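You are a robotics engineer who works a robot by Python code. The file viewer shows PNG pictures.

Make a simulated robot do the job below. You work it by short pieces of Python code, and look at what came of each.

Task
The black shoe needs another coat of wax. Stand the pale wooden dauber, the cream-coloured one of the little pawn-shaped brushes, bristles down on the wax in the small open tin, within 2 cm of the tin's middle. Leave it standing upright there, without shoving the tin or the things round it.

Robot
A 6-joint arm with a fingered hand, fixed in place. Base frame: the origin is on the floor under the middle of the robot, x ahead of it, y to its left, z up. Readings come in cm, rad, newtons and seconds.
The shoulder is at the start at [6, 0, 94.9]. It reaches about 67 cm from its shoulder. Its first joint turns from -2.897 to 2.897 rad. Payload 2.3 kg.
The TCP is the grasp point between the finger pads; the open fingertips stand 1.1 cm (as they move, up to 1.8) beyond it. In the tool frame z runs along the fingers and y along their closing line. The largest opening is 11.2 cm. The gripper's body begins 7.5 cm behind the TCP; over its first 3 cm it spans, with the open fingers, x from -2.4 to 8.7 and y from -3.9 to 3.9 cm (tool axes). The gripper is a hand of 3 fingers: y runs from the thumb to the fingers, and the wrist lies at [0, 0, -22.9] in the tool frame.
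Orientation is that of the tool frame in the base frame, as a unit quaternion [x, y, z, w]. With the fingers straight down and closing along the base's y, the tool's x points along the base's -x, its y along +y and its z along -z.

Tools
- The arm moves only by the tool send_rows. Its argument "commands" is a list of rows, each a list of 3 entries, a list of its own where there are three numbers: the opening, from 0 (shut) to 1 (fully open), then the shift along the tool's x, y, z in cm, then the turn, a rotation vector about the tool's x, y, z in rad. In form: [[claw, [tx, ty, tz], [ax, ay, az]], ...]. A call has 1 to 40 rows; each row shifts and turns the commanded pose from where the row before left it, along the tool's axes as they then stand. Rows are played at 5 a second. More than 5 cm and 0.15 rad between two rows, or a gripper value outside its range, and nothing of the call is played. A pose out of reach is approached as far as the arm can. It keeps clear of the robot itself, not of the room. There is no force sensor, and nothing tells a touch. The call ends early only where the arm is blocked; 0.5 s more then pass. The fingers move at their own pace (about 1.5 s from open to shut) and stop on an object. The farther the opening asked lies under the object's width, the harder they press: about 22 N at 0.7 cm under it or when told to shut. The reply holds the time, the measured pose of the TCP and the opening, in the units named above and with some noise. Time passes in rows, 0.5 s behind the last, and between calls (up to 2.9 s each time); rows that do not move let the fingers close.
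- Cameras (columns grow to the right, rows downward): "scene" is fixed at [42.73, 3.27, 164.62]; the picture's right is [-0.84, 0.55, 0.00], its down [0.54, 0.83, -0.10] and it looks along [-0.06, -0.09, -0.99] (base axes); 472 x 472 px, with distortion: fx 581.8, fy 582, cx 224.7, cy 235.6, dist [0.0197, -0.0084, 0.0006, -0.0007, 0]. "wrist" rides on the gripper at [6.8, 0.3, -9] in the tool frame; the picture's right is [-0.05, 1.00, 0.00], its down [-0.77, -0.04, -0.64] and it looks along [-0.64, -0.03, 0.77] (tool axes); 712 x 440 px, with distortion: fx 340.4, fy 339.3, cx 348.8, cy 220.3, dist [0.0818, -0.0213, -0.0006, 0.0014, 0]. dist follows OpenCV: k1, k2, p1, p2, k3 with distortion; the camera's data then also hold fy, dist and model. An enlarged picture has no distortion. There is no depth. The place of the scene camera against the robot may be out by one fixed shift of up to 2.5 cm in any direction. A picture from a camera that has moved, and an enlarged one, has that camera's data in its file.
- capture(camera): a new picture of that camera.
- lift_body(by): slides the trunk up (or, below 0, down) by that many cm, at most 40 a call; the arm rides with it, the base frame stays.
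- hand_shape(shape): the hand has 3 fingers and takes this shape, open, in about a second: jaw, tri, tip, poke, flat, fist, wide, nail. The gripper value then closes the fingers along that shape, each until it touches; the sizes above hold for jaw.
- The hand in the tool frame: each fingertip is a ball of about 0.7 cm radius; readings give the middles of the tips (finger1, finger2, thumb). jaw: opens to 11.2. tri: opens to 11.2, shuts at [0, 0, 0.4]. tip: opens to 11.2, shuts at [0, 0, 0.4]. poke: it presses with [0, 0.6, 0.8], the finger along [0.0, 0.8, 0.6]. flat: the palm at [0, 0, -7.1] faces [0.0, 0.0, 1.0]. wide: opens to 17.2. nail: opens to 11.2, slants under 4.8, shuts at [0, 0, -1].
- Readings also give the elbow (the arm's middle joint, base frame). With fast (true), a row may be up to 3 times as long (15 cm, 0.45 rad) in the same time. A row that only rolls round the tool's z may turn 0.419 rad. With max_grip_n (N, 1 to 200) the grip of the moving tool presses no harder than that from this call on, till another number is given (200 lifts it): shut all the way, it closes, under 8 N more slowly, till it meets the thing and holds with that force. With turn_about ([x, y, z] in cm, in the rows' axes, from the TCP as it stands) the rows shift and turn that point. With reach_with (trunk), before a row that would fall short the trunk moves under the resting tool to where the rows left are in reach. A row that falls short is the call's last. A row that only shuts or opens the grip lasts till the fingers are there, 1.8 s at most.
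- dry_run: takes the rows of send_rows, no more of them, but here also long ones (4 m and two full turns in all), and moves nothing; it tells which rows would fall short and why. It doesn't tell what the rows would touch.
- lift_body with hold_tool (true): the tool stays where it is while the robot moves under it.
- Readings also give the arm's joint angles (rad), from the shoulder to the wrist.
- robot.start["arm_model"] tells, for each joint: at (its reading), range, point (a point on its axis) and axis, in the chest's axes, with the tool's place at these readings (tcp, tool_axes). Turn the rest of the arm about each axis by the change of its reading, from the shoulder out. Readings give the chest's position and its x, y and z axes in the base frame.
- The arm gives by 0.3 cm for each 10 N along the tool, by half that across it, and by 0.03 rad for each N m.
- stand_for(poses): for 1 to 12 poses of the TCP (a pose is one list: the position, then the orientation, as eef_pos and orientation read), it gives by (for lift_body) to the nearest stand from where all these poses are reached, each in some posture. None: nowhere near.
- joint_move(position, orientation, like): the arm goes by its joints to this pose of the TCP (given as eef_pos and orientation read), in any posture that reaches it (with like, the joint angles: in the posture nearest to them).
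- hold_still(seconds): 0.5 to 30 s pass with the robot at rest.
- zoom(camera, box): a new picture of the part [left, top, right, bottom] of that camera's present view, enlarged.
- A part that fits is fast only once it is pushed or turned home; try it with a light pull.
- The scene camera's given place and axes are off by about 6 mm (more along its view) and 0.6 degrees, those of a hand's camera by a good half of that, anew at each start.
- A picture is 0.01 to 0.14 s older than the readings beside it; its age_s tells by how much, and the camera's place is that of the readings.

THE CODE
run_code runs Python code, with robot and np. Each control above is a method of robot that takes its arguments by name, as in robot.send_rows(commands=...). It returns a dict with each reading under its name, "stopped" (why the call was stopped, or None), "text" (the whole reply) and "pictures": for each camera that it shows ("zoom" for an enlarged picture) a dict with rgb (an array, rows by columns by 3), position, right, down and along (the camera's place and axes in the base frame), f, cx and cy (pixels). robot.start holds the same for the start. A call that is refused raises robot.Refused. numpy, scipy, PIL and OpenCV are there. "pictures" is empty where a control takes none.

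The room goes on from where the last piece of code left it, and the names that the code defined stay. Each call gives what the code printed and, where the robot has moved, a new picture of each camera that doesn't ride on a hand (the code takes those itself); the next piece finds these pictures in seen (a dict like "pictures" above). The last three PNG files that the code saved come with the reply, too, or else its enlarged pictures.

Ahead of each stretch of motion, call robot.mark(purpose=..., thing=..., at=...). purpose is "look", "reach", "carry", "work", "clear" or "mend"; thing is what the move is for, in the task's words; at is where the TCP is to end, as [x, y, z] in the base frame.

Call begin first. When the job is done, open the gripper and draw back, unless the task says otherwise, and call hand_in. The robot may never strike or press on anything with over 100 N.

Request:
begin()

```text
The code runs in /workdir/runs/start0.
t: 0.0
eef_pos: [28.32, 18.76, 103.37]
orientation: [0.0, 1.0, 0.0, 0.0]
finger_gap: 11.22
shape: jaw
fingertips: [[1.01, 6.17, 0.43], [-1.06, 6.19, 0.49], [-0.02, -6.28, 0.45]]
joint angles: [-0.691, 0.353, 0.0, 0.824, -1.045, 2.578, -1.925]
elbow: [14.0, 7.1, 115.35]
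trunk travel left (down, up): [-30.4, 28.6]
chest position: [-0.06, 0.21, 94.79]
chest axes: [[1.0, -0.0002, 0.0006], [0.0002, 1.0, -0.0017], [-0.0006, 0.0017, 1.0]]
at 0 s; pictures: scene
```

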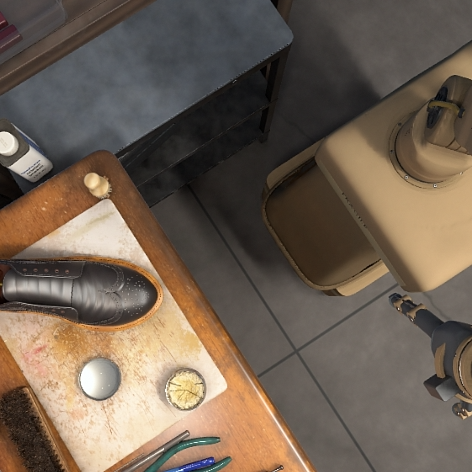

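```python
import json
from PIL import Image
print({k:(v if k!='pictures' else list(v)) for k,v in robot.start.items()})
sc=robot.capture(camera='scene')['pictures']['scene']
print({k:v for k,v in sc.items() if k!='rgb'})
Image.fromarray(sc['rgb']).resize((1180,1180),Image.LANCZOS).save('scene.png')
z=robot.zoom(camera='scene',box=[58,146,138,226])['pictures']['zoom']
print({k:v for k,v in z.items() if k!='rgb'}, z['rgb'].shape)
Image.fromarray(z['rgb']).save('z1.png'); z_d=z
w=robot.capture(camera='wrist')['pictures']['wrist']
print({k:v for k,v in w.items() if k!='rgb'})
Image.fromarray(w['rgb']).save('w0.png'); w0=w
```

```text
{'stopped': None, 'text': 't: 0.0\neef_pos: [28.32, 18.76, 103.37]\norientation: [0.0, 1.0, 0.0, 0.0]\nfinger_gap: 11.22\nshape: jaw\nfingertips: [[1.01, 6.17, 0.43], [-1.06, 6.19, 0.49], [-0.02, -6.28, 0.45]]\njoint angles: [-0.691, 0.353, 0.0, 0.824, -1.045, 2.578, -1.925]\nelbow: [14.0, 7.1, 115.35]\ntrunk travel left (down, up): [-30.4, 28.6]\nchest position: [-0.06, 0.21, 94.79]\nchest axes: [[1.0, -0.0002, 0.0006], [0.0002, 1.0, -0.0017], [-0.0006, 0.0017, 1.0]]', 't': 0.0, 'eef_pos': [28.32, 18.76, 103.37], 'orientation': [0.0, 1.0, 0.0, 0.0], 'finger_gap': 11.22, 'shape': 'jaw', 'fingertips': [[1.01, 6.17, 0.43], [-1.06, 6.19, 0.49], [-0.02, -6.28, 0.45]], 'joint angles': [-0.691, 0.353, 0.0, 0.824, -1.045, 2.578, -1.925], 'elbow': [14.0, 7.1, 115.35], 'trunk travel left (down, up)': [-30.4, 28.6], 'chest position': [-0.06, 0.21, 94.79], 'chest axes': [[1.0, -0.0002, 0.0006], [0.0002, 1.0, -0.0017], [-0.0006, 0.0017, 1.0]], 'pictures': ['scene', 'wrist'], 'arm_model': {'at': [-0.69167, 0.35203, 0.0, 0.82414, -1.0451, 2.57785, -1.9244], 'range': [[-2.86234, 2.86234], [-1.46608, 2.05949], [0.0, 0.0], [0.03491, 2.56563], [-2.86234, 2.86234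], [-2.86234, 2.86234], [-3.00197, 3.00197]], 'point': [[6.05, -0.14, -14.12], [6.06, -0.16, 0.01], [7.89, 1.34, 6.45], [14.32, 6.63, 20.46], [18.24, 9.86, 25.83], [28.45, 18.31, 31.36], [28.45, 18.33, 24.36]], 'axis': [[-0.0006, 0.0017, -1.0], [-0.6378, 0.7702, 0.0017], [0.0, 0.0, 0.0], [-0.6378, 0.7702, 0.0017], [0.7113, 0.5881, 0.3851], [0.3, 0.8137, -0.4979], [-0.0005, 0.003, -1.0]], 'slides': [False, False, False, False, False, False, False], 'tcp': [28.44, 18.38, 8.48], 'tool_axes': [[-1.0, 0.0005, 0.0005], [0.0005, 1.0, 0.003], [-0.0005, 0.003, -1.0]]}}
{'position': array([ 42.73,   3.27, 164.62]), 'right': array([-0.8375,  0.5465,  0.    ]), 'down': array([ 0.5435,  0.8329, -0.1043]), 'along': array([-0.057 , -0.0873, -0.9946]), 'f': 581.8, 'cx': 224.7, 'cy': 235.6, 'fy': 582.0, 'dist': array([ 0.0197, -0.0084,  0.0006, -0.0007,  0.    ]), 'model': 'radial', 'age_s': 0.038}
{'position': array([ 42.73,   3.27, 164.62]), 'right': array([-0.8375,  0.5465,  0.    ]), 'down': array([ 0.5435,  0.8329, -0.1043]), 'along': array([-0.057 , -0.0873, -0.9946]), 'f': 3436.6, 'cx': 983.0, 'cy': 528.4, 'age_s': 0.038} (472, 472, 3)
{'position': array([ 21.54,  18.9 , 112.32]), 'right': array([ 4.59e-02,  9.99e-01, -5.00e-04]), 'down': array([ 0.7704, -0.0351,  0.6367]), 'along': array([ 0.636 , -0.0295, -0.7711]), 'f': 340.4, 'cx': 348.8, 'cy': 220.3, 'fy': 339.3, 'dist': array([ 0.0818, -0.0213, -0.0006,  0.0014,  0.    ]), 'model': 'radial', 'age_s': 0.029}
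at 0 s; pictures: scene.png, z1.png, w0.png
```

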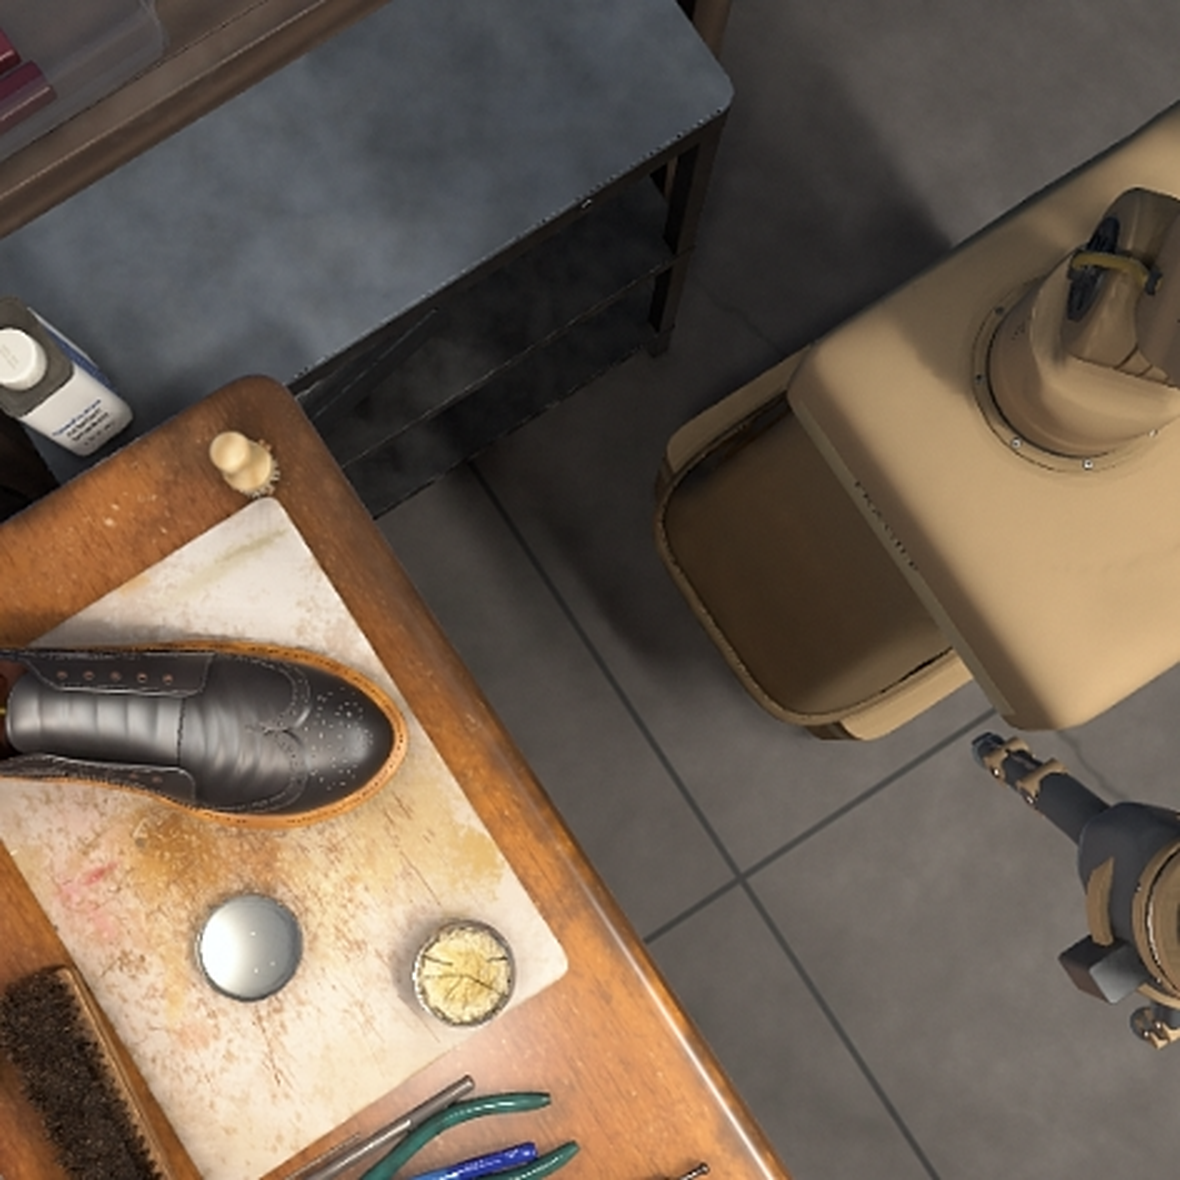

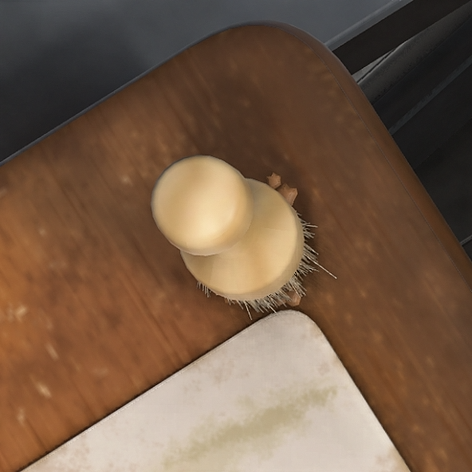

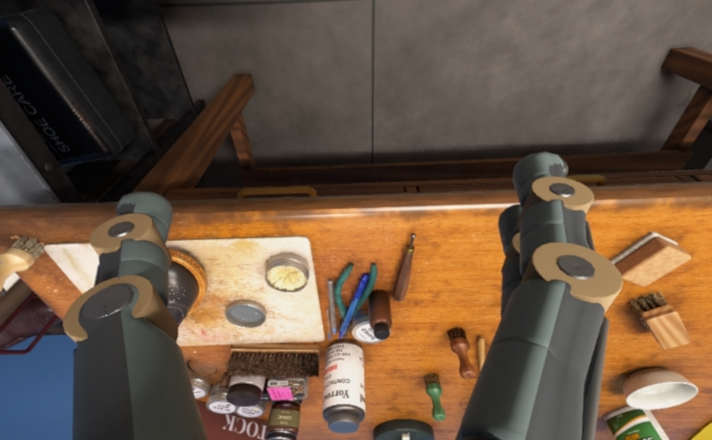

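```python
def Z(cam,box,name):
    z=robot.zoom(camera=cam,box=box)['pictures']['zoom']
    Image.fromarray(z['rgb']).save(name); print(name,z['rgb'].shape,{k:v for k,v in z.items() if k!='rgb'})
    return z
zw_d=Z('wrist',[0,215,90,305],'a.png')
zw_t=Z('wrist',[215,230,325,340],'b.png')
zs_t=Z('scene',[145,349,225,429],'c.png')
```

```text
a.png (443, 712, 3) {'position': array([ 21.54,  18.9 , 112.32]), 'right': array([ 4.59e-02,  9.99e-01, -5.00e-04]), 'down': array([ 0.7704, -0.0351,  0.6367]), 'along': array([ 0.636 , -0.0295, -0.7711]), 'f': 1733.6, 'cx': 1762.3, 'cy': 25.3, 'age_s': 0.029}
b.png (443, 712, 3) {'position': array([ 21.54,  18.9 , 112.32]), 'right': array([ 4.59e-02,  9.99e-01, -5.00e-04]), 'down': array([ 0.7704, -0.0351,  0.6367]), 'along': array([ 0.636 , -0.0295, -0.7711]), 'f': 1377.7, 'cx': 671.7, 'cy': -39.2, 'age_s': 0.029}
c.png (472, 472, 3) {'position': array([ 42.73,   3.27, 164.62]), 'right': array([-0.8375,  0.5465,  0.    ]), 'down': array([ 0.5435,  0.8329, -0.1043]), 'along': array([-0.057 , -0.0873, -0.9946]), 'f': 3436.6, 'cx': 469.9, 'cy': -667.7, 'age_s': 0.038}
at 0 s; pictures: a.png, b.png, c.png
```

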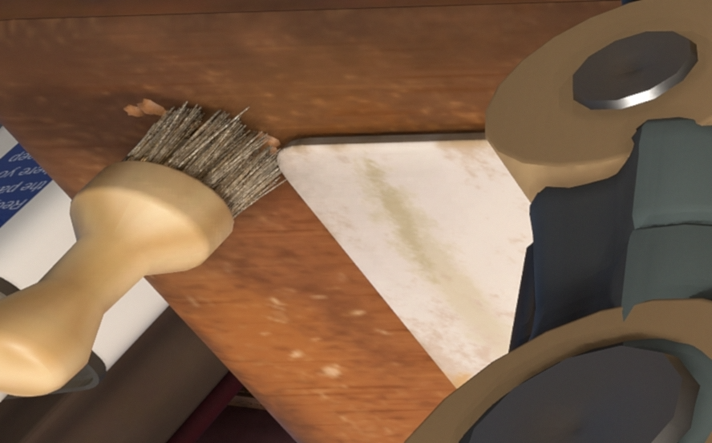

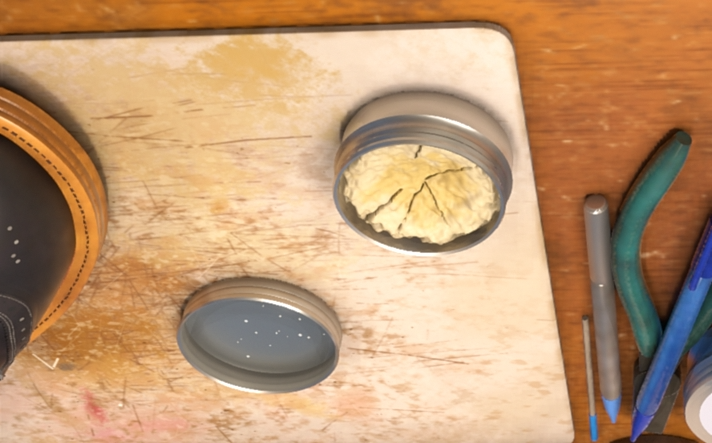

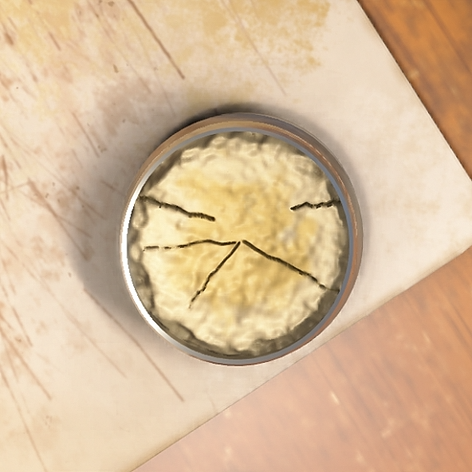

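```python
import cv2
def ray(p,u,v):
    if 'dist' in p and p.get('dist') is not None:
        K=np.array([[p['f'],0,p['cx']],[0,p.get('fy',p['f']),p['cy']],[0,0,1]])
        x,y=cv2.undistortPoints(np.array([[[u,v]]],float),K,np.array(p['dist']))[0,0]
    else:
        x=(u-p['cx'])/p['f']; y=(v-p['cy'])/p['f']
    d=x*p['right']+y*p['down']+p['along']
    return np.array(p['position']),d/np.linalg.norm(d)
def tri(*rs):
    A=np.zeros((3,3));b=np.zeros(3)
    for o,d in rs:
        M=np.eye(3)-np.outer(d,d);A+=M;b+=M@o
    X=np.linalg.solve(A,b)
    return X.round(2),[((o+d*((X-o)@d))-X).round(2) for o,d in rs]
def onz(r,z):
    o,d=r; return o+d*(z-o[2])/d[2]
def proj(p,X):
    v=np.array(X,float)-p['position']; x=v@p['right']/(v@p['along']); y=v@p['down']/(v@p['along'])
    if p.get('dist') is not None:
        k1,k2,p1,p2,k3=p['dist']; r2=x*x+y*y; s=1+k1*r2+k2*r2*r2
        x,y=x*s+2*p1*x*y+p2*(r2+2*x*x), y*s+p1*(r2+2*y*y)+2*p2*x*y
    return np.array([p['cx']+p['f']*x,p['cy']+p.get('fy',p['f'])*y])
print('crack',tri(ray(zs_t,241,241),ray(zw_t,425,179)))
print('rim c',tri(ray(zs_t,236,245),ray(zw_t,420,194)))
print('mat corner',tri(ray(z_d,297,311),ray(zw_d,281,150)))
print('chip',tri(ray(z_d,274,180),ray(zw_d,131,110)))
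print('knob',tri(ray(z_d,201,203),ray(zw_d,35,340)))
print('body',tri(ray(z_d,243,240),ray(zw_d,152,215)))
print('mat corner2',tri(ray(sc,567/2.5,970/2.5),ray(zw_t,505,30)))
print('lid',tri(ray(sc,248/2.5,948/2.5),ray(zw_t,259,342)))
```

```text
crack (array([53.75, 10.33, 83.83]), [array([0.24, 0.56, 0.09]), array([-0.24, -0.56, -0.09])])
rim c (array([53.8 , 10.27, 84.4 ]), [array([0.24, 0.58, 0.09]), array([-0.24, -0.58, -0.09])])
mat corner (array([ 48.84, -17.7 ,  82.18]), [array([ 0.21,  0.18, -0.03]), array([-0.21, -0.18,  0.03])])
chip (array([ 47.62, -20.8 ,  81.93]), [array([ 0.21,  0.16, -0.03]), array([-0.21, -0.16,  0.03])])
knob (array([ 48.98, -19.52,  87.81]), [array([ 0.15,  0.12, -0.02]), array([-0.15, -0.12,  0.02])])
body (array([ 48.84, -19.32,  84.28]), [array([ 0.23,  0.18, -0.03]), array([-0.23, -0.18,  0.03])])
mat corner2 (array([49.08, 13.31, 82.28]), [array([0.25, 0.62, 0.1 ]), array([-0.25, -0.62, -0.1 ])])
lid (array([62.98,  2.75, 83.07]), [array([0.26, 0.53, 0.07]), array([-0.26, -0.53, -0.07])])
at 0 s; pictures: none, as the robot has not moved
```

```python
from scipy.spatial.transform import Rotation as R
from scipy.interpolate import CubicSpline, PchipInterpolator
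Rd=R.from_quat([0,1,0,0])
def path_rows(pts,claw0,claw1,vmax=4.2,Rt=Rd,n=None,ease=True):
    pts=np.array(pts,float)
    s=np.r_[0,np.cumsum(np.linalg.norm(np.diff(pts,axis=0),axis=1))]
    f=PchipInterpolator(s,pts) if len(pts)>2 else (lambda q: pts[0]+np.outer(np.atleast_1d(q)/s[-1],pts[1]-pts[0]))
    q=np.linspace(0,s[-1],500); P=f(q); L=np.r_[0,np.cumsum(np.linalg.norm(np.diff(P,axis=0),axis=1))]
    if n is None: n=max(2,int(np.ceil(L[-1]/vmax*1.35)))
    t=(np.arange(n)+.5)/n
    w=np.minimum(1,np.minimum(t,1-t)/0.25) if ease else np.ones(n)
    w=np.r_[0,np.cumsum(w)]; w/=w[-1]
    W=np.stack([np.interp(w*L[-1],L,P[:,i]) for i in range(3)],1)
    rows=[]
    for i in range(n):
        d=Rt.inv().apply(W[i+1]-W[i])
        rows.append([float(claw0+(claw1-claw0)*(i+1)/n),[float(x) for x in d],[0.,0.,0.]])
    return rows,W
def show(r):
    print({k:r[k] for k in ['stopped','t','eef_pos','orientation','finger_gap','fingertips','joint angles','chest position'] if k in r})
p0=np.array(robot.start['eef_pos']); p1=np.array([48.6,-19.3,96.0])
rows,W=path_rows([p0,p1],1,0.55)
print(W.round(1))
print(robot.dry_run(commands=rows+[[0.55,[0,0,9],[0,0,0]],[0.2,[0,0,-9],[0,0,0]],[0.2,[-5,29.6,0],[0,0,0]],[0.2,[0,0,8],[0,0,0]]])['text'])
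for nm,uv,zz in [('toe',(405,735),84),('shoe vamp',(180,725),90),('bottle',(15,358),80)]:
    print(nm,onz(ray(sc,uv[0]/2.5,uv[1]/2.5),zz).round(1))
```

```text
[[ 28.3  18.8 103.4]
 [ 28.6  18.3 103.3]
 [ 29.3  17.  103. ]
 [ 30.5  14.7 102.6]
 [ 32.2  11.6 102. ]
 [ 34.    8.2 101.3]
 [ 35.8   4.8 100.7]
 [ 37.6   1.4 100. ]
 [ 39.4  -2.   99.4]
 [ 41.2  -5.3  98.7]
 [ 43.   -8.7  98. ]
 [ 44.8 -12.1  97.4]
 [ 46.4 -15.2  96.8]
 [ 47.6 -17.5  96.3]
 [ 48.4 -18.8  96.1]
 [ 48.6 -19.3  96. ]]
would fall short: row 10, 11, 12, 13, 14, 15, 16, 17, 18, 19 (row 10: joint 5, 6 at its end (1 is at the shoulder); short by 4.0 cm and 0.0 rad; no clear posture reaches the last pose from here; it does with the tool turned by [0.0, -0.524, 0.0] rad about the base axes; with reach_with the robot looks for a place from which the rows are in reach)
fingertips at the last pose, as now bent (base frame): [[52.7, 16.4, 87.5], [54.7, 16.4, 87.5], [53.6, 3.9, 87.5]]
toe [49.8 -1.8 84. ]
shoe vamp [58.6 -8.1 90. ]
bottle [ 57.5 -33.4  80. ]
at 0 s; pictures: scene
```

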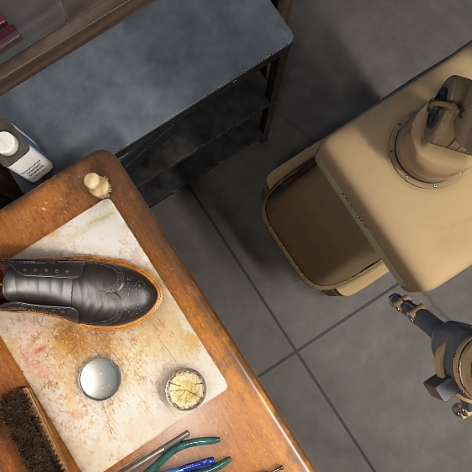

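```python
q=[0,1,0,0]
poses=[[48.6,-19.3,96]+q,[48.9,-19.4,87]+q,[53.8,10.3,96]+q,[53.8,10.3,88.5]+q,[53.8,10.3,100]+q]
r=robot.stand_for(poses=poses); print(r['text'] if isinstance(r,dict) else r)
am=robot.start['arm_model']
at=np.array(am['at']);PT=np.array(am['point']);AX=np.array(am['axis']);rng=np.array(am['range'])
chest0=np.array(robot.start['chest position'])
def fk(qq,dz=0):
    p=np.array(am['tcp'],float); Rm=np.array(am['tool_axes']).T; pts=PT.copy()
    for i in range(6,-1,-1):
        if i==2: continue
        Ri=R.from_rotvec(AX[i]/np.linalg.norm(AX[i])*(qq[i]-at[i])).as_matrix()
        p=PT[i]+Ri@(p-PT[i]); Rm=Ri@Rm
        pts[i+1:]=PT[i]+(pts[i+1:]-PT[i])@Ri.T
    off=chest0+[0,0,dz]
    return p+off,Rm,pts+off
from scipy.optimize import least_squares
idx=[0,1,3,4,5,6]
def ik(p,Rt,q0,dz=0):
    def res(x):
        qq=at.copy();qq[idx]=x
        pp,Rm,_=fk(qq,dz)
        return np.r_[pp-p,30*R.from_matrix(Rm@Rt.as_matrix().T).as_rotvec()]
    s=least_squares(res,np.array(q0)[idx]); qq=at.copy();qq[idx]=s.x
    return qq,np.linalg.norm(s.fun)
for dz in [0,5,10,15,20,25]:
    qq=at.copy()
    print('dz',dz)
    for P in [p0,(p0*2+p1)/3,(p0+2*p1)/3,p1,[48.9,-19.4,87],[50,-10,96],[53.8,10.3,96],[53.8,10.3,88.5],[53.8,10.3,100]]:
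        qq,e=ik(np.array(P),Rd,qq,dz); print('  ',np.round(P,1),qq.round(2),round(e,2))
```

```text
by: None
dz 0
   [ 28.3  18.8 103.4] [-0.7   0.36  0.    0.8  -1.07  2.61 -1.94] 0.0
   [ 35.1   6.1 100.9] [-0.21  0.32  0.    1.   -0.84  2.3  -2.21] 0.0
   [41.8 -6.6 98.5] [ 0.18  0.81  0.    0.27 -1.26  2.82 -3.02] 0.58
   [ 48.6 -19.3  96. ] [ 0.43  0.94  0.    0.27 -0.81  2.26 -2.81] 6.74
   [ 48.9 -19.4  87. ] [ 0.43  1.12  0.    0.27 -0.69  2.05 -2.69] 4.07
   [ 50 -10  96] [ 0.22  0.93  0.    0.27 -0.86  2.32 -2.65] 5.56
   [53.8 10.3 96. ] [-0.21  0.96  0.    0.27 -0.77  2.18 -2.13] 8.25
   [53.8 10.3 88.5] [-0.21  1.1   0.    0.27 -0.68  2.03 -2.04] 5.82
   [ 53.8  10.3 100. ] [-0.21  0.88  0.    0.27 -0.81  2.25 -2.17] 9.86
dz 5
   [ 28.3  18.8 103.4] [-0.7   0.24  0.    1.24 -0.69  2.05 -1.56] 0.0
   [ 35.1   6.1 100.9] [-0.21  0.25  0.    1.34 -0.6   1.88 -1.97] 0.0
   [41.8 -6.6 98.5] [ 0.18  0.61  0.    0.88 -0.67  2.02 -2.42] 0.0
   [ 48.6 -19.3  96. ] [ 0.43  1.04  0.    0.27 -0.75  2.15 -2.75] 4.97
   [ 48.9 -19.4  87. ] [ 0.43  1.22  0.    0.27 -0.63  1.93 -2.62] 3.01
   [ 50 -10  96] [ 0.22  1.03  0.    0.27 -0.78  2.21 -2.58] 3.74
   [53.8 10.3 96. ] [-0.21  1.05  0.    0.27 -0.71  2.09 -2.07] 6.54
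   [53.8 10.3 88.5] [-0.21  1.2   0.    0.27 -0.62  1.92 -1.98] 4.67
   [ 53.8  10.3 100. ] [-0.21  0.97  0.    0.27 -0.76  2.16 -2.11] 7.88
dz 10
   [ 28.3  18.8 103.4] [-0.7   0.21  0.    1.51 -0.52  1.7  -1.39] 0.0
   [ 35.1   6.1 100.9] [-0.21  0.25  0.    1.58 -0.46  1.57 -1.83] 0.0
   [41.8 -6.6 98.5] [ 0.18  0.58  0.    1.17 -0.5   1.66 -2.26] 0.0
   [ 48.6 -19.3  96. ] [ 0.43  1.14  0.    0.27 -0.68  2.04 -2.68] 3.58
   [ 48.9 -19.4  87. ] [ 0.43  1.33  0.    0.27 -0.56  1.8  -2.56] 2.36
   [ 50 -10  96] [ 0.22  1.13  0.    0.27 -0.71  2.09 -2.51] 2.32
   [53.8 10.3 96. ] [-0.21  1.15  0.    0.27 -0.65  1.98 -2.01] 5.19
   [53.8 10.3 88.5] [-0.21  1.3   0.    0.27 -0.56  1.8  -1.92] 3.92
   [ 53.8  10.3 100. ] [-0.21  1.07  0.    0.27 -0.7   2.07 -2.06] 6.24
dz 15
   [ 28.3  18.8 103.4] [-0.7   0.24  0.    1.71 -0.4   1.41 -1.27] 0.0
   [ 35.1   6.1 100.9] [-0.21  0.3   0.    1.75 -0.36  1.29 -1.72] 0.0
   [41.8 -6.6 98.5] [ 0.18  0.62  0.    1.34 -0.4   1.39 -2.15] 0.0
   [ 48.6 -19.3  96. ] [ 0.43  1.24  0.    0.27 -0.62  1.91 -2.61] 2.6
   [ 48.9 -19.4  87. ] [ 0.43  1.44  0.    0.27 -0.5   1.66 -2.5 ] 2.14
   [ 50 -10  96] [ 0.22  1.24  0.    0.27 -0.64  1.96 -2.44] 1.3
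   [53.8 10.3 96. ] [-0.21  1.25  0.    0.27 -0.59  1.86 -1.95] 4.24
   [53.8 10.3 88.5] [-0.21  1.41  0.    0.27 -0.5   1.66 -1.86] 3.58
   [ 53.8  10.3 100. ] [-0.21  1.17  0.    0.27 -0.64  1.95 -2.  ] 4.97
dz 20
   [ 28.3  18.8 103.4] [-0.7   0.32  0.    1.85 -0.31  1.14 -1.18] 0.0
   [ 35.1   6.1 100.9] [-0.2   0.39  0.    1.87 -0.28  1.03 -1.64] 0.0
   [41.8 -6.6 98.5] [ 0.18  0.7   0.    1.44 -0.32  1.17 -2.07] 0.0
   [ 48.6 -19.3  96. ] [ 0.43  1.35  0.    0.27 -0.55  1.78 -2.55] 2.03
   [ 48.9 -19.4  87. ] [ 0.43  1.55  0.    0.27 -0.44  1.52 -2.44] 2.35
   [ 50 -10  96] [ 0.22  1.35  0.    0.27 -0.57  1.82 -2.37] 0.72
   [53.8 10.3 96. ] [-0.21  1.36  0.    0.27 -0.53  1.73 -1.89] 3.7
   [53.8 10.3 88.5] [-0.21  1.51  0.    0.27 -0.45  1.52 -1.8 ] 3.66
   [ 53.8  10.3 100. ] [-0.21  1.27  0.    0.27 -0.58  1.83 -1.94] 4.1
dz 25
   [ 28.3  18.8 103.4] [-0.7   0.43  0.    1.94 -0.24  0.9  -1.11] 0.0
   [ 35.1   6.1 100.9] [-0.2   0.52  0.    1.93 -0.21  0.8  -1.57] 0.0
   [41.8 -6.6 98.5] [ 0.18  0.82  0.    1.49 -0.26  0.98 -2.01] 0.0
   [ 48.6 -19.3  96. ] [ 0.43  1.46  0.    0.27 -0.49  1.64 -2.49] 1.9
   [ 48.9 -19.4  87. ] [ 0.43  1.65  0.    0.27 -0.39  1.37 -2.38] 2.99
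   [ 50 -10  96] [ 0.22  1.46  0.    0.27 -0.51  1.67 -2.3 ] 0.58
   [53.8 10.3 96. ] [-0.21  1.46  0.    0.27 -0.48  1.6  -1.83] 3.57
   [53.8 10.3 88.5] [-0.21  1.62  0.    0.27 -0.39  1.38 -1.75] 4.17
   [ 53.8  10.3 100. ] [-0.21  1.38  0.    0.27 -0.52  1.7  -1.88] 3.64
at 0 s; pictures: scene
```

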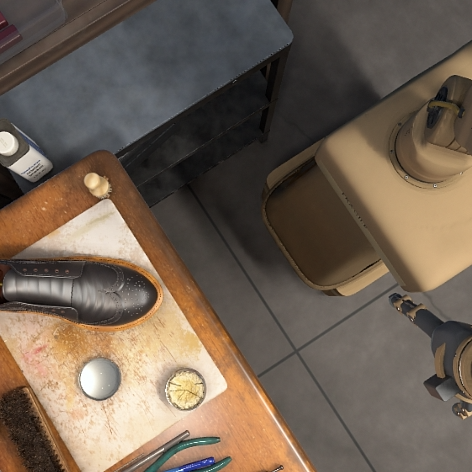

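```python
def Rof(tilt,yaw): return R.from_euler('z',yaw,degrees=True)*R.from_euler('y',-tilt,degrees=True)*Rd
for tilt in [25,30,35,40,45]:
  for yw in [(0,0),(-15,0),(-24,12)]:
    qq=at.copy(); print('tilt',tilt,yw)
    Ra=Rof(tilt,yw[0]);Rb=Rof(tilt,yw[1])
    g=np.array([48.9,-19.4,87.5]);t_=np.array([53.8,10.3,89.3])
    for P,Rt in [((p0+p1)/2,Rof(tilt/2,yw[0]/2)),(g-9*Ra.apply([0,0,1]),Ra),(g,Ra),(g+[0,0,9],Ra),(t_+[0,0,7],Rb),(t_,Rb),(t_-10*Rb.apply([0,0,1]),Rb)]:
        qq,e=ik(np.array(P),Rt,qq,0); print('  ',np.round(P,1),qq.round(2),round(e,2))
```

```text
tilt 25 (0, 0)
   [38.5 -0.3 99.7] [ 0.01  0.17  0.    1.3  -0.54  1.75 -2.12] 0.0
   [ 45.1 -19.4  95.7] [ 0.58  0.53  0.    1.02 -0.17  1.46 -2.61] 0.0
   [ 48.9 -19.4  87.5] [ 0.53  0.71  0.    1.09 -0.05  1.14 -2.52] 0.0
   [ 48.9 -19.4  96.5] [ 0.53  0.91  0.    0.27 -0.4   1.91 -2.67] 0.12
   [53.8 10.3 96.3] [-0.26  0.93  0.    0.27 -0.68  1.82 -1.9 ] 0.72
   [53.8 10.3 89.3] [-0.26  1.37  0.   -0.34 -0.83  2.09 -2.06] 0.0
   [49.6 10.3 98.4] [-0.29  1.09  0.   -0.24 -1.04  2.4  -2.25] 0.0
tilt 25 (-15, 0)
   [38.5 -0.3 99.7] [-0.01  0.17  0.    1.29 -0.58  1.76 -1.97] 0.0
   [ 45.2 -18.4  95.7] [ 0.49  0.45  0.    1.15 -0.26  1.31 -2.19] 0.0
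   [ 48.9 -19.4  87.5] [ 0.47  0.66  0.    1.18 -0.16  1.02 -2.1 ] 0.0
   [ 48.9 -19.4  96.5] [ 0.47  0.74  0.    0.61 -0.4   1.63 -2.26] 0.0
   [53.8 10.3 96.3] [-0.26  0.93  0.    0.27 -0.68  1.82 -1.9 ] 0.72
   [53.8 10.3 89.3] [-0.26  0.78  0.    0.89 -0.47  1.24 -1.61] 0.0
   [49.6 10.3 98.4] [-0.29  0.59  0.    0.79 -0.61  1.61 -1.75] 0.0
tilt 25 (-24, 12)
   [38.5 -0.3 99.7] [-0.03  0.17  0.    1.29 -0.6   1.76 -1.88] 0.0
   [ 45.4 -17.9  95.7] [ 0.43  0.44  0.    1.17 -0.36  1.29 -1.94] 0.0
   [ 48.9 -19.4  87.5] [ 0.43  0.65  0.    1.19 -0.26  1.   -1.85] 0.0
   [ 48.9 -19.4  96.5] [ 0.43  0.72  0.    0.64 -0.47  1.6  -2.05] 0.0
   [53.8 10.3 96.3] [-0.21  0.92  0.    0.27 -0.57  1.81 -2.14] 0.54
   [53.8 10.3 89.3] [-0.21  1.38  0.   -0.38 -0.72  2.11 -2.29] 0.0
   [49.7  9.4 98.4] [-0.21  1.11  0.   -0.3  -0.94  2.44 -2.51] 0.0
tilt 30 (0, 0)
   [38.5 -0.3 99.7] [ 0.01  0.12  0.    1.37 -0.5   1.66 -2.08] 0.0
   [ 44.4 -19.4  95.3] [ 0.62  0.41  0.    1.27  0.01  1.23 -2.65] 0.0
   [ 48.9 -19.4  87.5] [ 0.55  0.64  0.    1.27  0.12  0.95 -2.57] 0.0
   [ 48.9 -19.4  96.5] [ 0.55  0.65  0.    0.81 -0.14  1.46 -2.58] 0.0
   [53.8 10.3 96.3] [-0.28  0.72  0.    0.7  -0.56  1.44 -1.69] 0.0
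   [53.8 10.3 89.3] [-0.28  0.67  0.    1.13 -0.45  0.99 -1.47] 0.0
   [48.8 10.3 98. ] [-0.32  0.41  0.    1.15 -0.53  1.28 -1.57] 0.0
tilt 30 (-15, 0)
   [38.5 -0.3 99.7] [-0.02  0.12  0.    1.37 -0.54  1.66 -1.92] 0.0
   [ 44.6 -18.2  95.3] [ 0.51  0.32  0.    1.41 -0.13  1.06 -2.17] 0.0
   [ 48.9 -19.4  87.5] [ 0.48  0.58  0.    1.36 -0.04  0.8  -2.1 ] 0.0
   [ 48.9 -19.4  96.5] [ 0.48  0.57  0.    0.96 -0.24  1.3  -2.18] 0.0
   [53.8 10.3 96.3] [-0.28  0.72  0.    0.7  -0.56  1.44 -1.69] 0.0
   [53.8 10.3 89.3] [-0.28  0.67  0.    1.13 -0.45  0.99 -1.47] 0.0
   [48.8 10.3 98. ] [-0.32  0.41  0.    1.15 -0.53  1.28 -1.57] 0.0
tilt 30 (-24, 12)
   [38.5 -0.3 99.7] [-0.04  0.13  0.    1.36 -0.57  1.67 -1.83] 0.0
   [ 44.8 -17.6  95.3] [ 0.43  0.31  0.    1.43 -0.27  1.03 -1.86] 0.0
   [ 48.9 -19.4  87.5] [ 0.43  0.57  0.    1.38 -0.2   0.77 -1.78] 0.0
   [ 48.9 -19.4  96.5] [ 0.43  0.56  0.    0.98 -0.35  1.27 -1.93] 0.0
   [53.8 10.3 96.3] [-0.21  0.69  0.    0.76 -0.4   1.38 -1.96] 0.0
   [53.8 10.3 89.3] [-0.21  0.65  0.    1.16 -0.25  0.94 -1.82] 0.0
   [48.9  9.3 98. ] [-0.21  0.38  0.    1.2  -0.34  1.22 -1.9 ] 0.0
tilt 35 (0, 0)
   [38.5 -0.3 99.7] [ 0.01  0.07  0.    1.45 -0.46  1.57 -2.05] 0.0
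   [ 43.7 -19.4  94.9] [ 0.67  0.32  0.    1.48  0.19  1.05 -2.74] 0.0
   [ 48.9 -19.4  87.5] [ 0.58  0.58  0.    1.42  0.31  0.79 -2.69] 0.0
   [ 48.9 -19.4  96.5] [ 0.58  0.54  0.    1.06  0.03  1.22 -2.59] 0.0
   [53.8 10.3 96.3] [-0.29  0.58  0.    1.01 -0.51  1.14 -1.53] 0.0
   [53.8 10.3 89.3] [-0.29  0.59  0.    1.32 -0.47  0.77 -1.32] 0.0
   [48.1 10.3 97.5] [-0.34  0.29  0.    1.41 -0.53  1.03 -1.4 ] 0.0
tilt 35 (-15, 0)
   [38.5 -0.3 99.7] [-0.02  0.07  0.    1.44 -0.52  1.58 -1.88] 0.0
   [ 43.9 -18.1  94.9] [ 0.53  0.23  0.    1.62  0.01  0.83 -2.18] 0.0
   [ 48.9 -19.4  87.5] [ 0.49  0.52  0.    1.52  0.11  0.6  -2.14] 0.0
   [ 48.9 -19.4  96.5] [ 0.49  0.46  0.    1.19 -0.12  1.05 -2.14] 0.0
   [53.8 10.3 96.3] [-0.29  0.58  0.    1.01 -0.51  1.14 -1.53] 0.0
   [53.8 10.3 89.3] [-0.29  0.59  0.    1.32 -0.47  0.77 -1.32] 0.0
   [48.1 10.3 97.5] [-0.34  0.29  0.    1.41 -0.53  1.03 -1.4 ] 0.0
tilt 35 (-24, 12)
   [38.5 -0.3 99.7] [-0.05  0.08  0.    1.44 -0.55  1.59 -1.78] 0.0
   [ 44.2 -17.3  94.9] [ 0.43  0.21  0.    1.64 -0.2   0.79 -1.79] 0.0
   [ 48.9 -19.4  87.5] [ 0.43  0.51  0.    1.54 -0.13  0.56 -1.73] 0.0
   [ 48.9 -19.4  96.5] [ 0.43  0.45  0.    1.21 -0.27  1.02 -1.85] 0.0
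   [53.8 10.3 96.3] [-0.21  0.55  0.    1.05 -0.3   1.09 -1.86] 0.0
   [53.8 10.3 89.3] [-0.21  0.57  0.    1.35 -0.19  0.71 -1.75] 0.0
   [48.2  9.1 97.5] [-0.21  0.26  0.    1.45 -0.26  0.96 -1.82] 0.0
tilt 40 (0, 0)
   [38.5 -0.3 99.7] [ 0.01  0.03  0.    1.52 -0.43  1.48 -2.01] 0.0
   [ 43.1 -19.4  94.4] [ 0.71  0.26  0.    1.65  0.41  0.9  -2.89] 0.0
   [ 48.9 -19.4  87.5] [ 0.6   0.54  0.    1.54  0.56  0.67 -2.87] 0.0
   [ 48.9 -19.4  96.5] [ 0.6   0.46  0.    1.24  0.21  1.04 -2.66] 0.0
   [53.8 10.3 96.3] [-0.3   0.48  0.    1.22 -0.52  0.91 -1.38] 0.0
   [53.8 10.3 89.3] [-0.3   0.53  0.    1.47 -0.56  0.58 -1.12] 0.0
   [47.4 10.3 97. ] [-0.37  0.19  0.    1.62 -0.58  0.81 -1.21] 0.0
tilt 40 (-15, 0)
   [38.5 -0.3 99.7] [-0.03  0.03  0.    1.51 -0.49  1.49 -1.83] 0.0
   [ 43.3 -17.9  94.4] [ 0.55  0.15  0.    1.8   0.2   0.63 -2.27] 0.0
   [ 48.9 -19.4  87.5] [ 0.5   0.48  0.    1.65  0.34  0.41 -2.28] 0.0
   [ 48.9 -19.4  96.5] [ 0.5   0.38  0.    1.37  0.01  0.84 -2.15] 0.0
   [53.8 10.3 96.3] [-0.3   0.48  0.    1.22 -0.52  0.91 -1.38] 0.0
   [53.8 10.3 89.3] [-0.3   0.53  0.    1.47 -0.56  0.58 -1.12] 0.0
   [47.4 10.3 97. ] [-0.37  0.19  0.    1.62 -0.58  0.81 -1.21] 0.0
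tilt 40 (-24, 12)
   [38.5 -0.3 99.7] [-0.05  0.04  0.    1.51 -0.53  1.5  -1.73] 0.0
   [ 43.6 -17.   94.4] [ 0.43  0.13  0.    1.83 -0.13  0.56 -1.74] 0.0
   [ 48.9 -19.4  87.5] [ 0.43  0.47  0.    1.67 -0.07  0.35 -1.68] 0.0
   [ 48.9 -19.4  96.5] [ 0.43  0.37  0.    1.39 -0.2   0.8  -1.79] 0.0
   [53.8 10.3 96.3] [-0.21  0.46  0.    1.26 -0.23  0.84 -1.79] 0.0
   [53.8 10.3 89.3] [-0.21  0.51  0.    1.51 -0.13  0.49 -1.69] 0.0
   [47.5  9.  97. ] [-0.21  0.16  0.    1.67 -0.19  0.72 -1.75] 0.0
tilt 45 (0, 0)
   [38.5 -0.3 99.7] [ 0.01 -0.02  0.    1.58 -0.4   1.4  -1.98] 0.0
   [ 42.5 -19.4  93.9] [ 0.76  0.21  0.    1.8   0.65  0.81 -3.11] 0.0
   [ 48.9 -19.4  87.5] [ 0.63  0.52  0.    1.66  0.86  0.59 -3.15] 0.0
   [ 48.9 -19.4  96.5] [ 0.63  0.41  0.    1.4   0.41  0.89 -2.77] 0.0
   [53.8 10.3 96.3] [-0.31  0.42  0.    1.39  2.93 -0.71 -3.98] 0.0
   [53.8 10.3 89.3] [-0.31  0.49  0.    1.6   2.57 -0.41 -3.73] 0.0
   [46.7 10.3 96.4] [-0.4   0.12  0.    1.81  2.74 -0.63 -3.77] 0.0
tilt 45 (-15, 0)
   [38.5 -0.3 99.7] [-0.04 -0.01  0.    1.58 -0.47  1.41 -1.79] 0.0
   [ 42.8 -17.8  93.9] [ 0.57  0.09  0.    1.97  0.5   0.45 -2.48] 0.0
   [ 48.9 -19.4  87.5] [ 0.51  0.45  0.    1.77  0.8   0.26 -2.67] 0.0
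   [ 48.9 -19.4  96.5] [ 0.51  0.32  0.    1.52  0.17  0.64 -2.2 ] 0.0
   [53.8 10.3 96.3] [-0.31  0.42  0.    1.39 -0.58  0.71 -1.2 ] 0.0
   [53.8 10.3 89.3] [-0.31  0.49  0.    1.61 -0.78  0.41 -0.8 ] 0.0
   [46.7 10.3 96.4] [-0.4   0.12  0.    1.81 -0.72  0.62 -0.95] 0.0
tilt 45 (-24, 12)
   [38.5 -0.3 99.7] [-0.06 -0.01  0.    1.57 -0.52  1.42 -1.68] 0.0
   [ 43.1 -16.8  93.9] [ 0.43  0.07  0.    2.   -0.06  0.34 -1.69] 0.0
   [ 48.9 -19.4  87.5] [ 0.43  0.44  0.    1.79  0.01  0.14 -1.66] 0.0
   [ 48.9 -19.4  96.5] [ 0.43  0.31  0.    1.55 -0.14  0.58 -1.74] 0.0
   [53.8 10.3 96.3] [-0.21  0.39  0.    1.43 -0.17  0.62 -1.72] 0.0
   [53.8 10.3 89.3] [-0.21  0.47  0.    1.64 -0.09  0.28 -1.63] 0.0
   [46.9  8.8 96.4] [-0.21  0.08  0.    1.86 -0.13  0.48 -1.68] 0.0
at 0 s; pictures: none, as the robot has not moved
```

```python
from scipy.spatial.transform import Slerp
def plan(pts,Ra,Rb,claw0,claw1,vmax=4.2,n=None,rot_span=(0,1),claw_span=(0,1)):
    _,W=path_rows(pts,0,0,vmax=vmax,n=n)
    n=len(W)-1
    L=np.r_[0,np.cumsum(np.linalg.norm(np.diff(W,axis=0),axis=1))]; u=L/L[-1]
    ur=np.clip((u-rot_span[0])/(rot_span[1]-rot_span[0]),0,1)
    uc=np.clip((u-claw_span[0])/(claw_span[1]-claw_span[0]),0,1)
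    Rs=Slerp([0,1],R.concatenate([Ra,Rb]))(ur)
    rows=[]
    for i in range(n):
        d=Rs[i].inv().apply(W[i+1]-W[i]); a=(Rs[i].inv()*Rs[i+1]).as_rotvec()
        rows.append([float(claw0+(claw1-claw0)*uc[i+1]),[float(x) for x in d],[float(x) for x in a]])
    return rows,W
Rg=Rof(30,-15); g=np.array([48.9,-19.4,87.5])
pre=g-8*Rg.apply([0,0,1])
rows,W=plan([p0,pre],Rd,Rg,1,0.55)
print(pre,len(rows))
print(robot.dry_run(commands=rows)['text'])
print([ (pre+Rg.apply(t)).round(1) for t in robot.start['fingertips']])
print(robot.dry_run(commands=rows+[[0.55,[0,0,8],[0,0,0]],[0.2,list(Rg.inv().apply([0,0,8])),[0,0,0]],[0.2,list(Rg.inv().apply([4.9,29.7,0])),list((Rg.inv()*Rof(30,0)).as_rotvec())],[0.2,list(Rof(30,0).inv().apply([0,0,-7])),[0,0,0]]])['text'])
```

```text
[ 45.03629669 -18.36472382  94.42820323] 14
every row is in reach
fingertips at the last pose, as now bent (base frame): [[46.1, -12.4, 93.4], [47.7, -12.8, 94.4], [43.6, -24.6, 94.0]]
[array([ 46. , -12.2,  93.6]), array([ 47.8, -12.7,  94.5]), array([ 43.6, -24.5,  94. ])]
every row is in reach
fingertips at the last pose, as now bent (base frame): [[53.2, 16.4, 87.5], [55.0, 16.4, 88.5], [54.0, 3.9, 88.1]]
at 0 s; pictures: scene
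```

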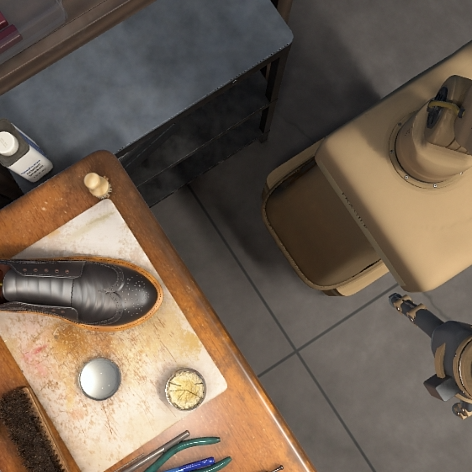

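```python
robot.mark(purpose='reach',thing='pale wooden dauber',at=[float(x) for x in g])
r=robot.send_rows(commands=rows); show(r)
cmd_p=pre.copy(); cmd_R=Rg
r1=robot.capture(camera='wrist'); w1=r1['pictures']['wrist']; show(r1)
Image.fromarray(w1['rgb']).save('w1.png')
print(proj(w1,[48.9,-19.4,85.5]))
u,v=proj(w1,[48.9,-19.4,85.5])
zw1=Z('wrist',[int(u-110),max(0,int(v-70)),int(u+110),max(0,int(v-70))+140],'a.png')
```

```text
{'stopped': None, 't': 3.3, 'eef_pos': [44.94, -18.4, 94.28], 'orientation': [0.125, 0.958, -0.033, 0.256], 'finger_gap': 5.32, 'fingertips': [[0.97, 3.37, 0.52], [-1.03, 3.25, 0.48], [0.01, -3.34, 0.38]], 'joint angles': [0.51, 0.356, 0.0, 1.414, -0.108, 1.019, -2.168], 'chest position': [-0.09, 0.19, 94.88]}
{'stopped': None}
[351.66399726  81.21531881]
a.png (443, 712, 3) {'position': array([ 35.09, -15.61,  98.71]), 'right': array([0.2949, 0.9552, 0.0232]), 'down': array([ 0.3313, -0.125 ,  0.9352]), 'along': array([ 0.8963, -0.2681, -0.3534]), 'f': 1110.3, 'cx': 349.4, 'cy': 666.2, 'age_s': 0.028}
at 3 s; pictures: scene, w1.png, a.png
```

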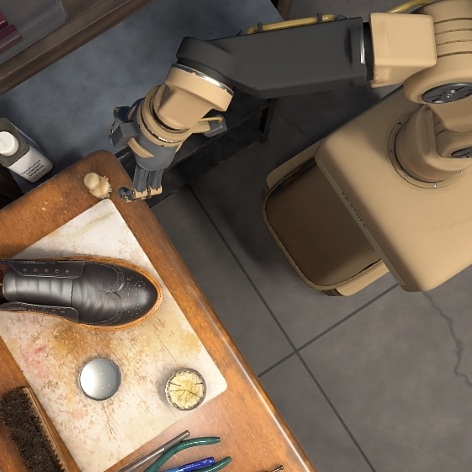

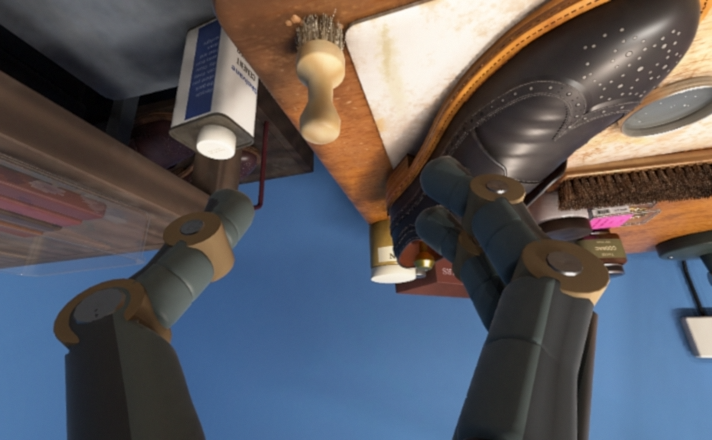

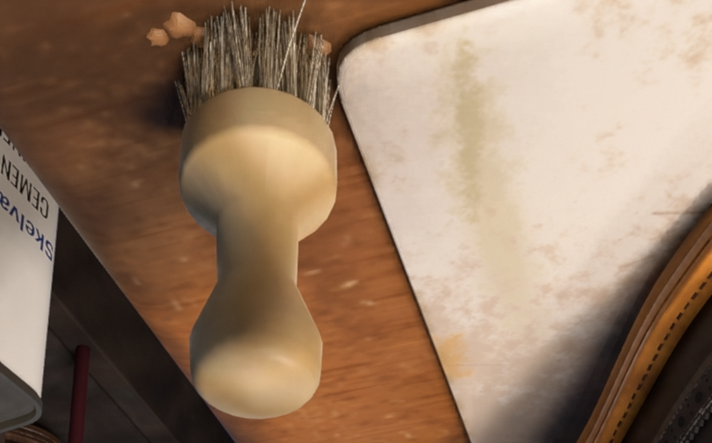

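```python
print('chip ww',tri(ray(zw1,157,37),ray(zw_d,131,110)))
print('chip ws',tri(ray(zw1,157,37),ray(z_d,274,180)))
print('mat corner ww',tri(ray(zw1,343,62),ray(zw_d,283,150)))
print('knob ww',tri(ray(zw1,256,358),ray(zw_d,35,340)))
print('knob ws',tri(ray(zw1,256,358),ray(z_d,201,203)))
print('body ww',tri(ray(zw1,259,165),ray(zw_d,152,215)))
zs1=Z('scene',[70,140,170,240],'b.png')
zwf=Z('wrist',[190,120,500,280],'c.png')
pe=np.array(r['eef_pos']);Re=R.from_quat(r['orientation'])
for t in r['fingertips']:
    X=pe+Re.apply(t); print(X.round(2),proj(zs1,X).round(1),proj(zwf,X).round(1))
```

```text
chip ww (array([ 48.8 , -23.15,  80.28]), [array([-0.04, -0.  , -0.02]), array([0.04, 0.  , 0.02])])
chip ws (array([ 47.71, -21.64,  81.64]), [array([-0.15, -0.85,  0.24]), array([ 0.15,  0.85, -0.24])])
mat corner ww (array([ 50.19, -19.96,  80.47]), [array([-0., -0., -0.]), array([0., 0., 0.])])
knob ww (array([ 50.38, -21.78,  86.55]), [array([ 0.05, -0.01,  0.06]), array([-0.05,  0.01, -0.06])])
knob ws (array([ 49.02, -20.34,  87.61]), [array([-0.15, -0.82,  0.23]), array([ 0.15,  0.82, -0.23])])
body ww (array([ 50.01, -21.56,  82.77]), [array([-0.05, -0.  , -0.05]), array([0.05, 0.  , 0.05])])
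b.png (472, 472, 3) {'position': array([ 42.73,   3.27, 164.62]), 'right': array([-0.8375,  0.5465,  0.    ]), 'down': array([ 0.5435,  0.8329, -0.1043]), 'along': array([-0.057 , -0.0873, -0.9946]), 'f': 2749.3, 'cx': 729.9, 'cy': 451.2, 'age_s': 0.036}
c.png (443, 712, 3) {'position': array([ 35.09, -15.61,  98.71]), 'right': array([0.2949, 0.9552, 0.0232]), 'down': array([ 0.3313, -0.125 ,  0.9352]), 'along': array([ 0.8963, -0.2681, -0.3534]), 'f': 794.3, 'cx': 365.1, 'cy': 267.9, 'age_s': 0.028}
[ 45.24 -14.99  93.35] [270.6 207.5] [618.8 141.1]
[ 46.87 -15.55  94.38] [199.5 215.9] [590.9 257.7]
[ 44.26 -21.67  93.94] [163.5 -26.4] [144.6 222.3]
at 3 s; pictures: b.png, c.png
```

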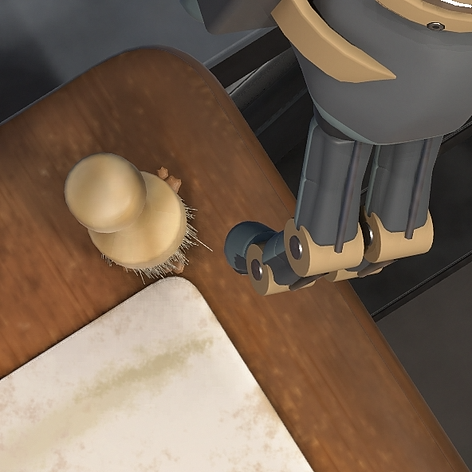

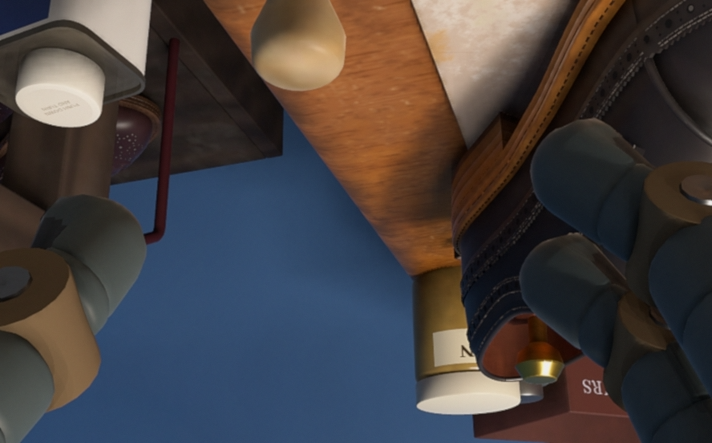

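```python
def Zg(cam,box,name,gamma=0.6,scale=1):
    z=robot.zoom(camera=cam,box=box)['pictures']['zoom']
    im=(255*(z['rgb']/255.)**gamma).astype(np.uint8)
    Image.fromarray(im).resize((im.shape[1]*scale,im.shape[0]*scale),Image.LANCZOS).save(name)
    return z
zf=Zg('wrist',[380,145,560,257],'a.png')
zt=Zg('wrist',[170,165,300,245],'b.png')
zs2=Zg('scene',[70,160,149,239],'c.png',scale=2)
for t in r['fingertips']:
    X=pe+Re.apply(t); print(proj(zf,X).round(1),proj(zt,X).round(1),(proj(zs2,X)*2).round(1), 0.7*zf['f']/((X-zf['position'])@zf['along']),0.7*zt['f']/((X-zf['position'])@zf['along']))
```

```text
[319.1  82.2] [1578.2    5.1] [685.1 286.6] 87.01429681588077 121.78510898233368
[271.7 279.7] [1511.9  281.6] [505.  307.8] 78.06689906781014 109.26234146330461
[-484.5  219.6] [453.5 197.5] [ 414.  -305.6] 81.73562178145343 114.39708152162416
at 3 s; pictures: a.png, b.png, c.png
```

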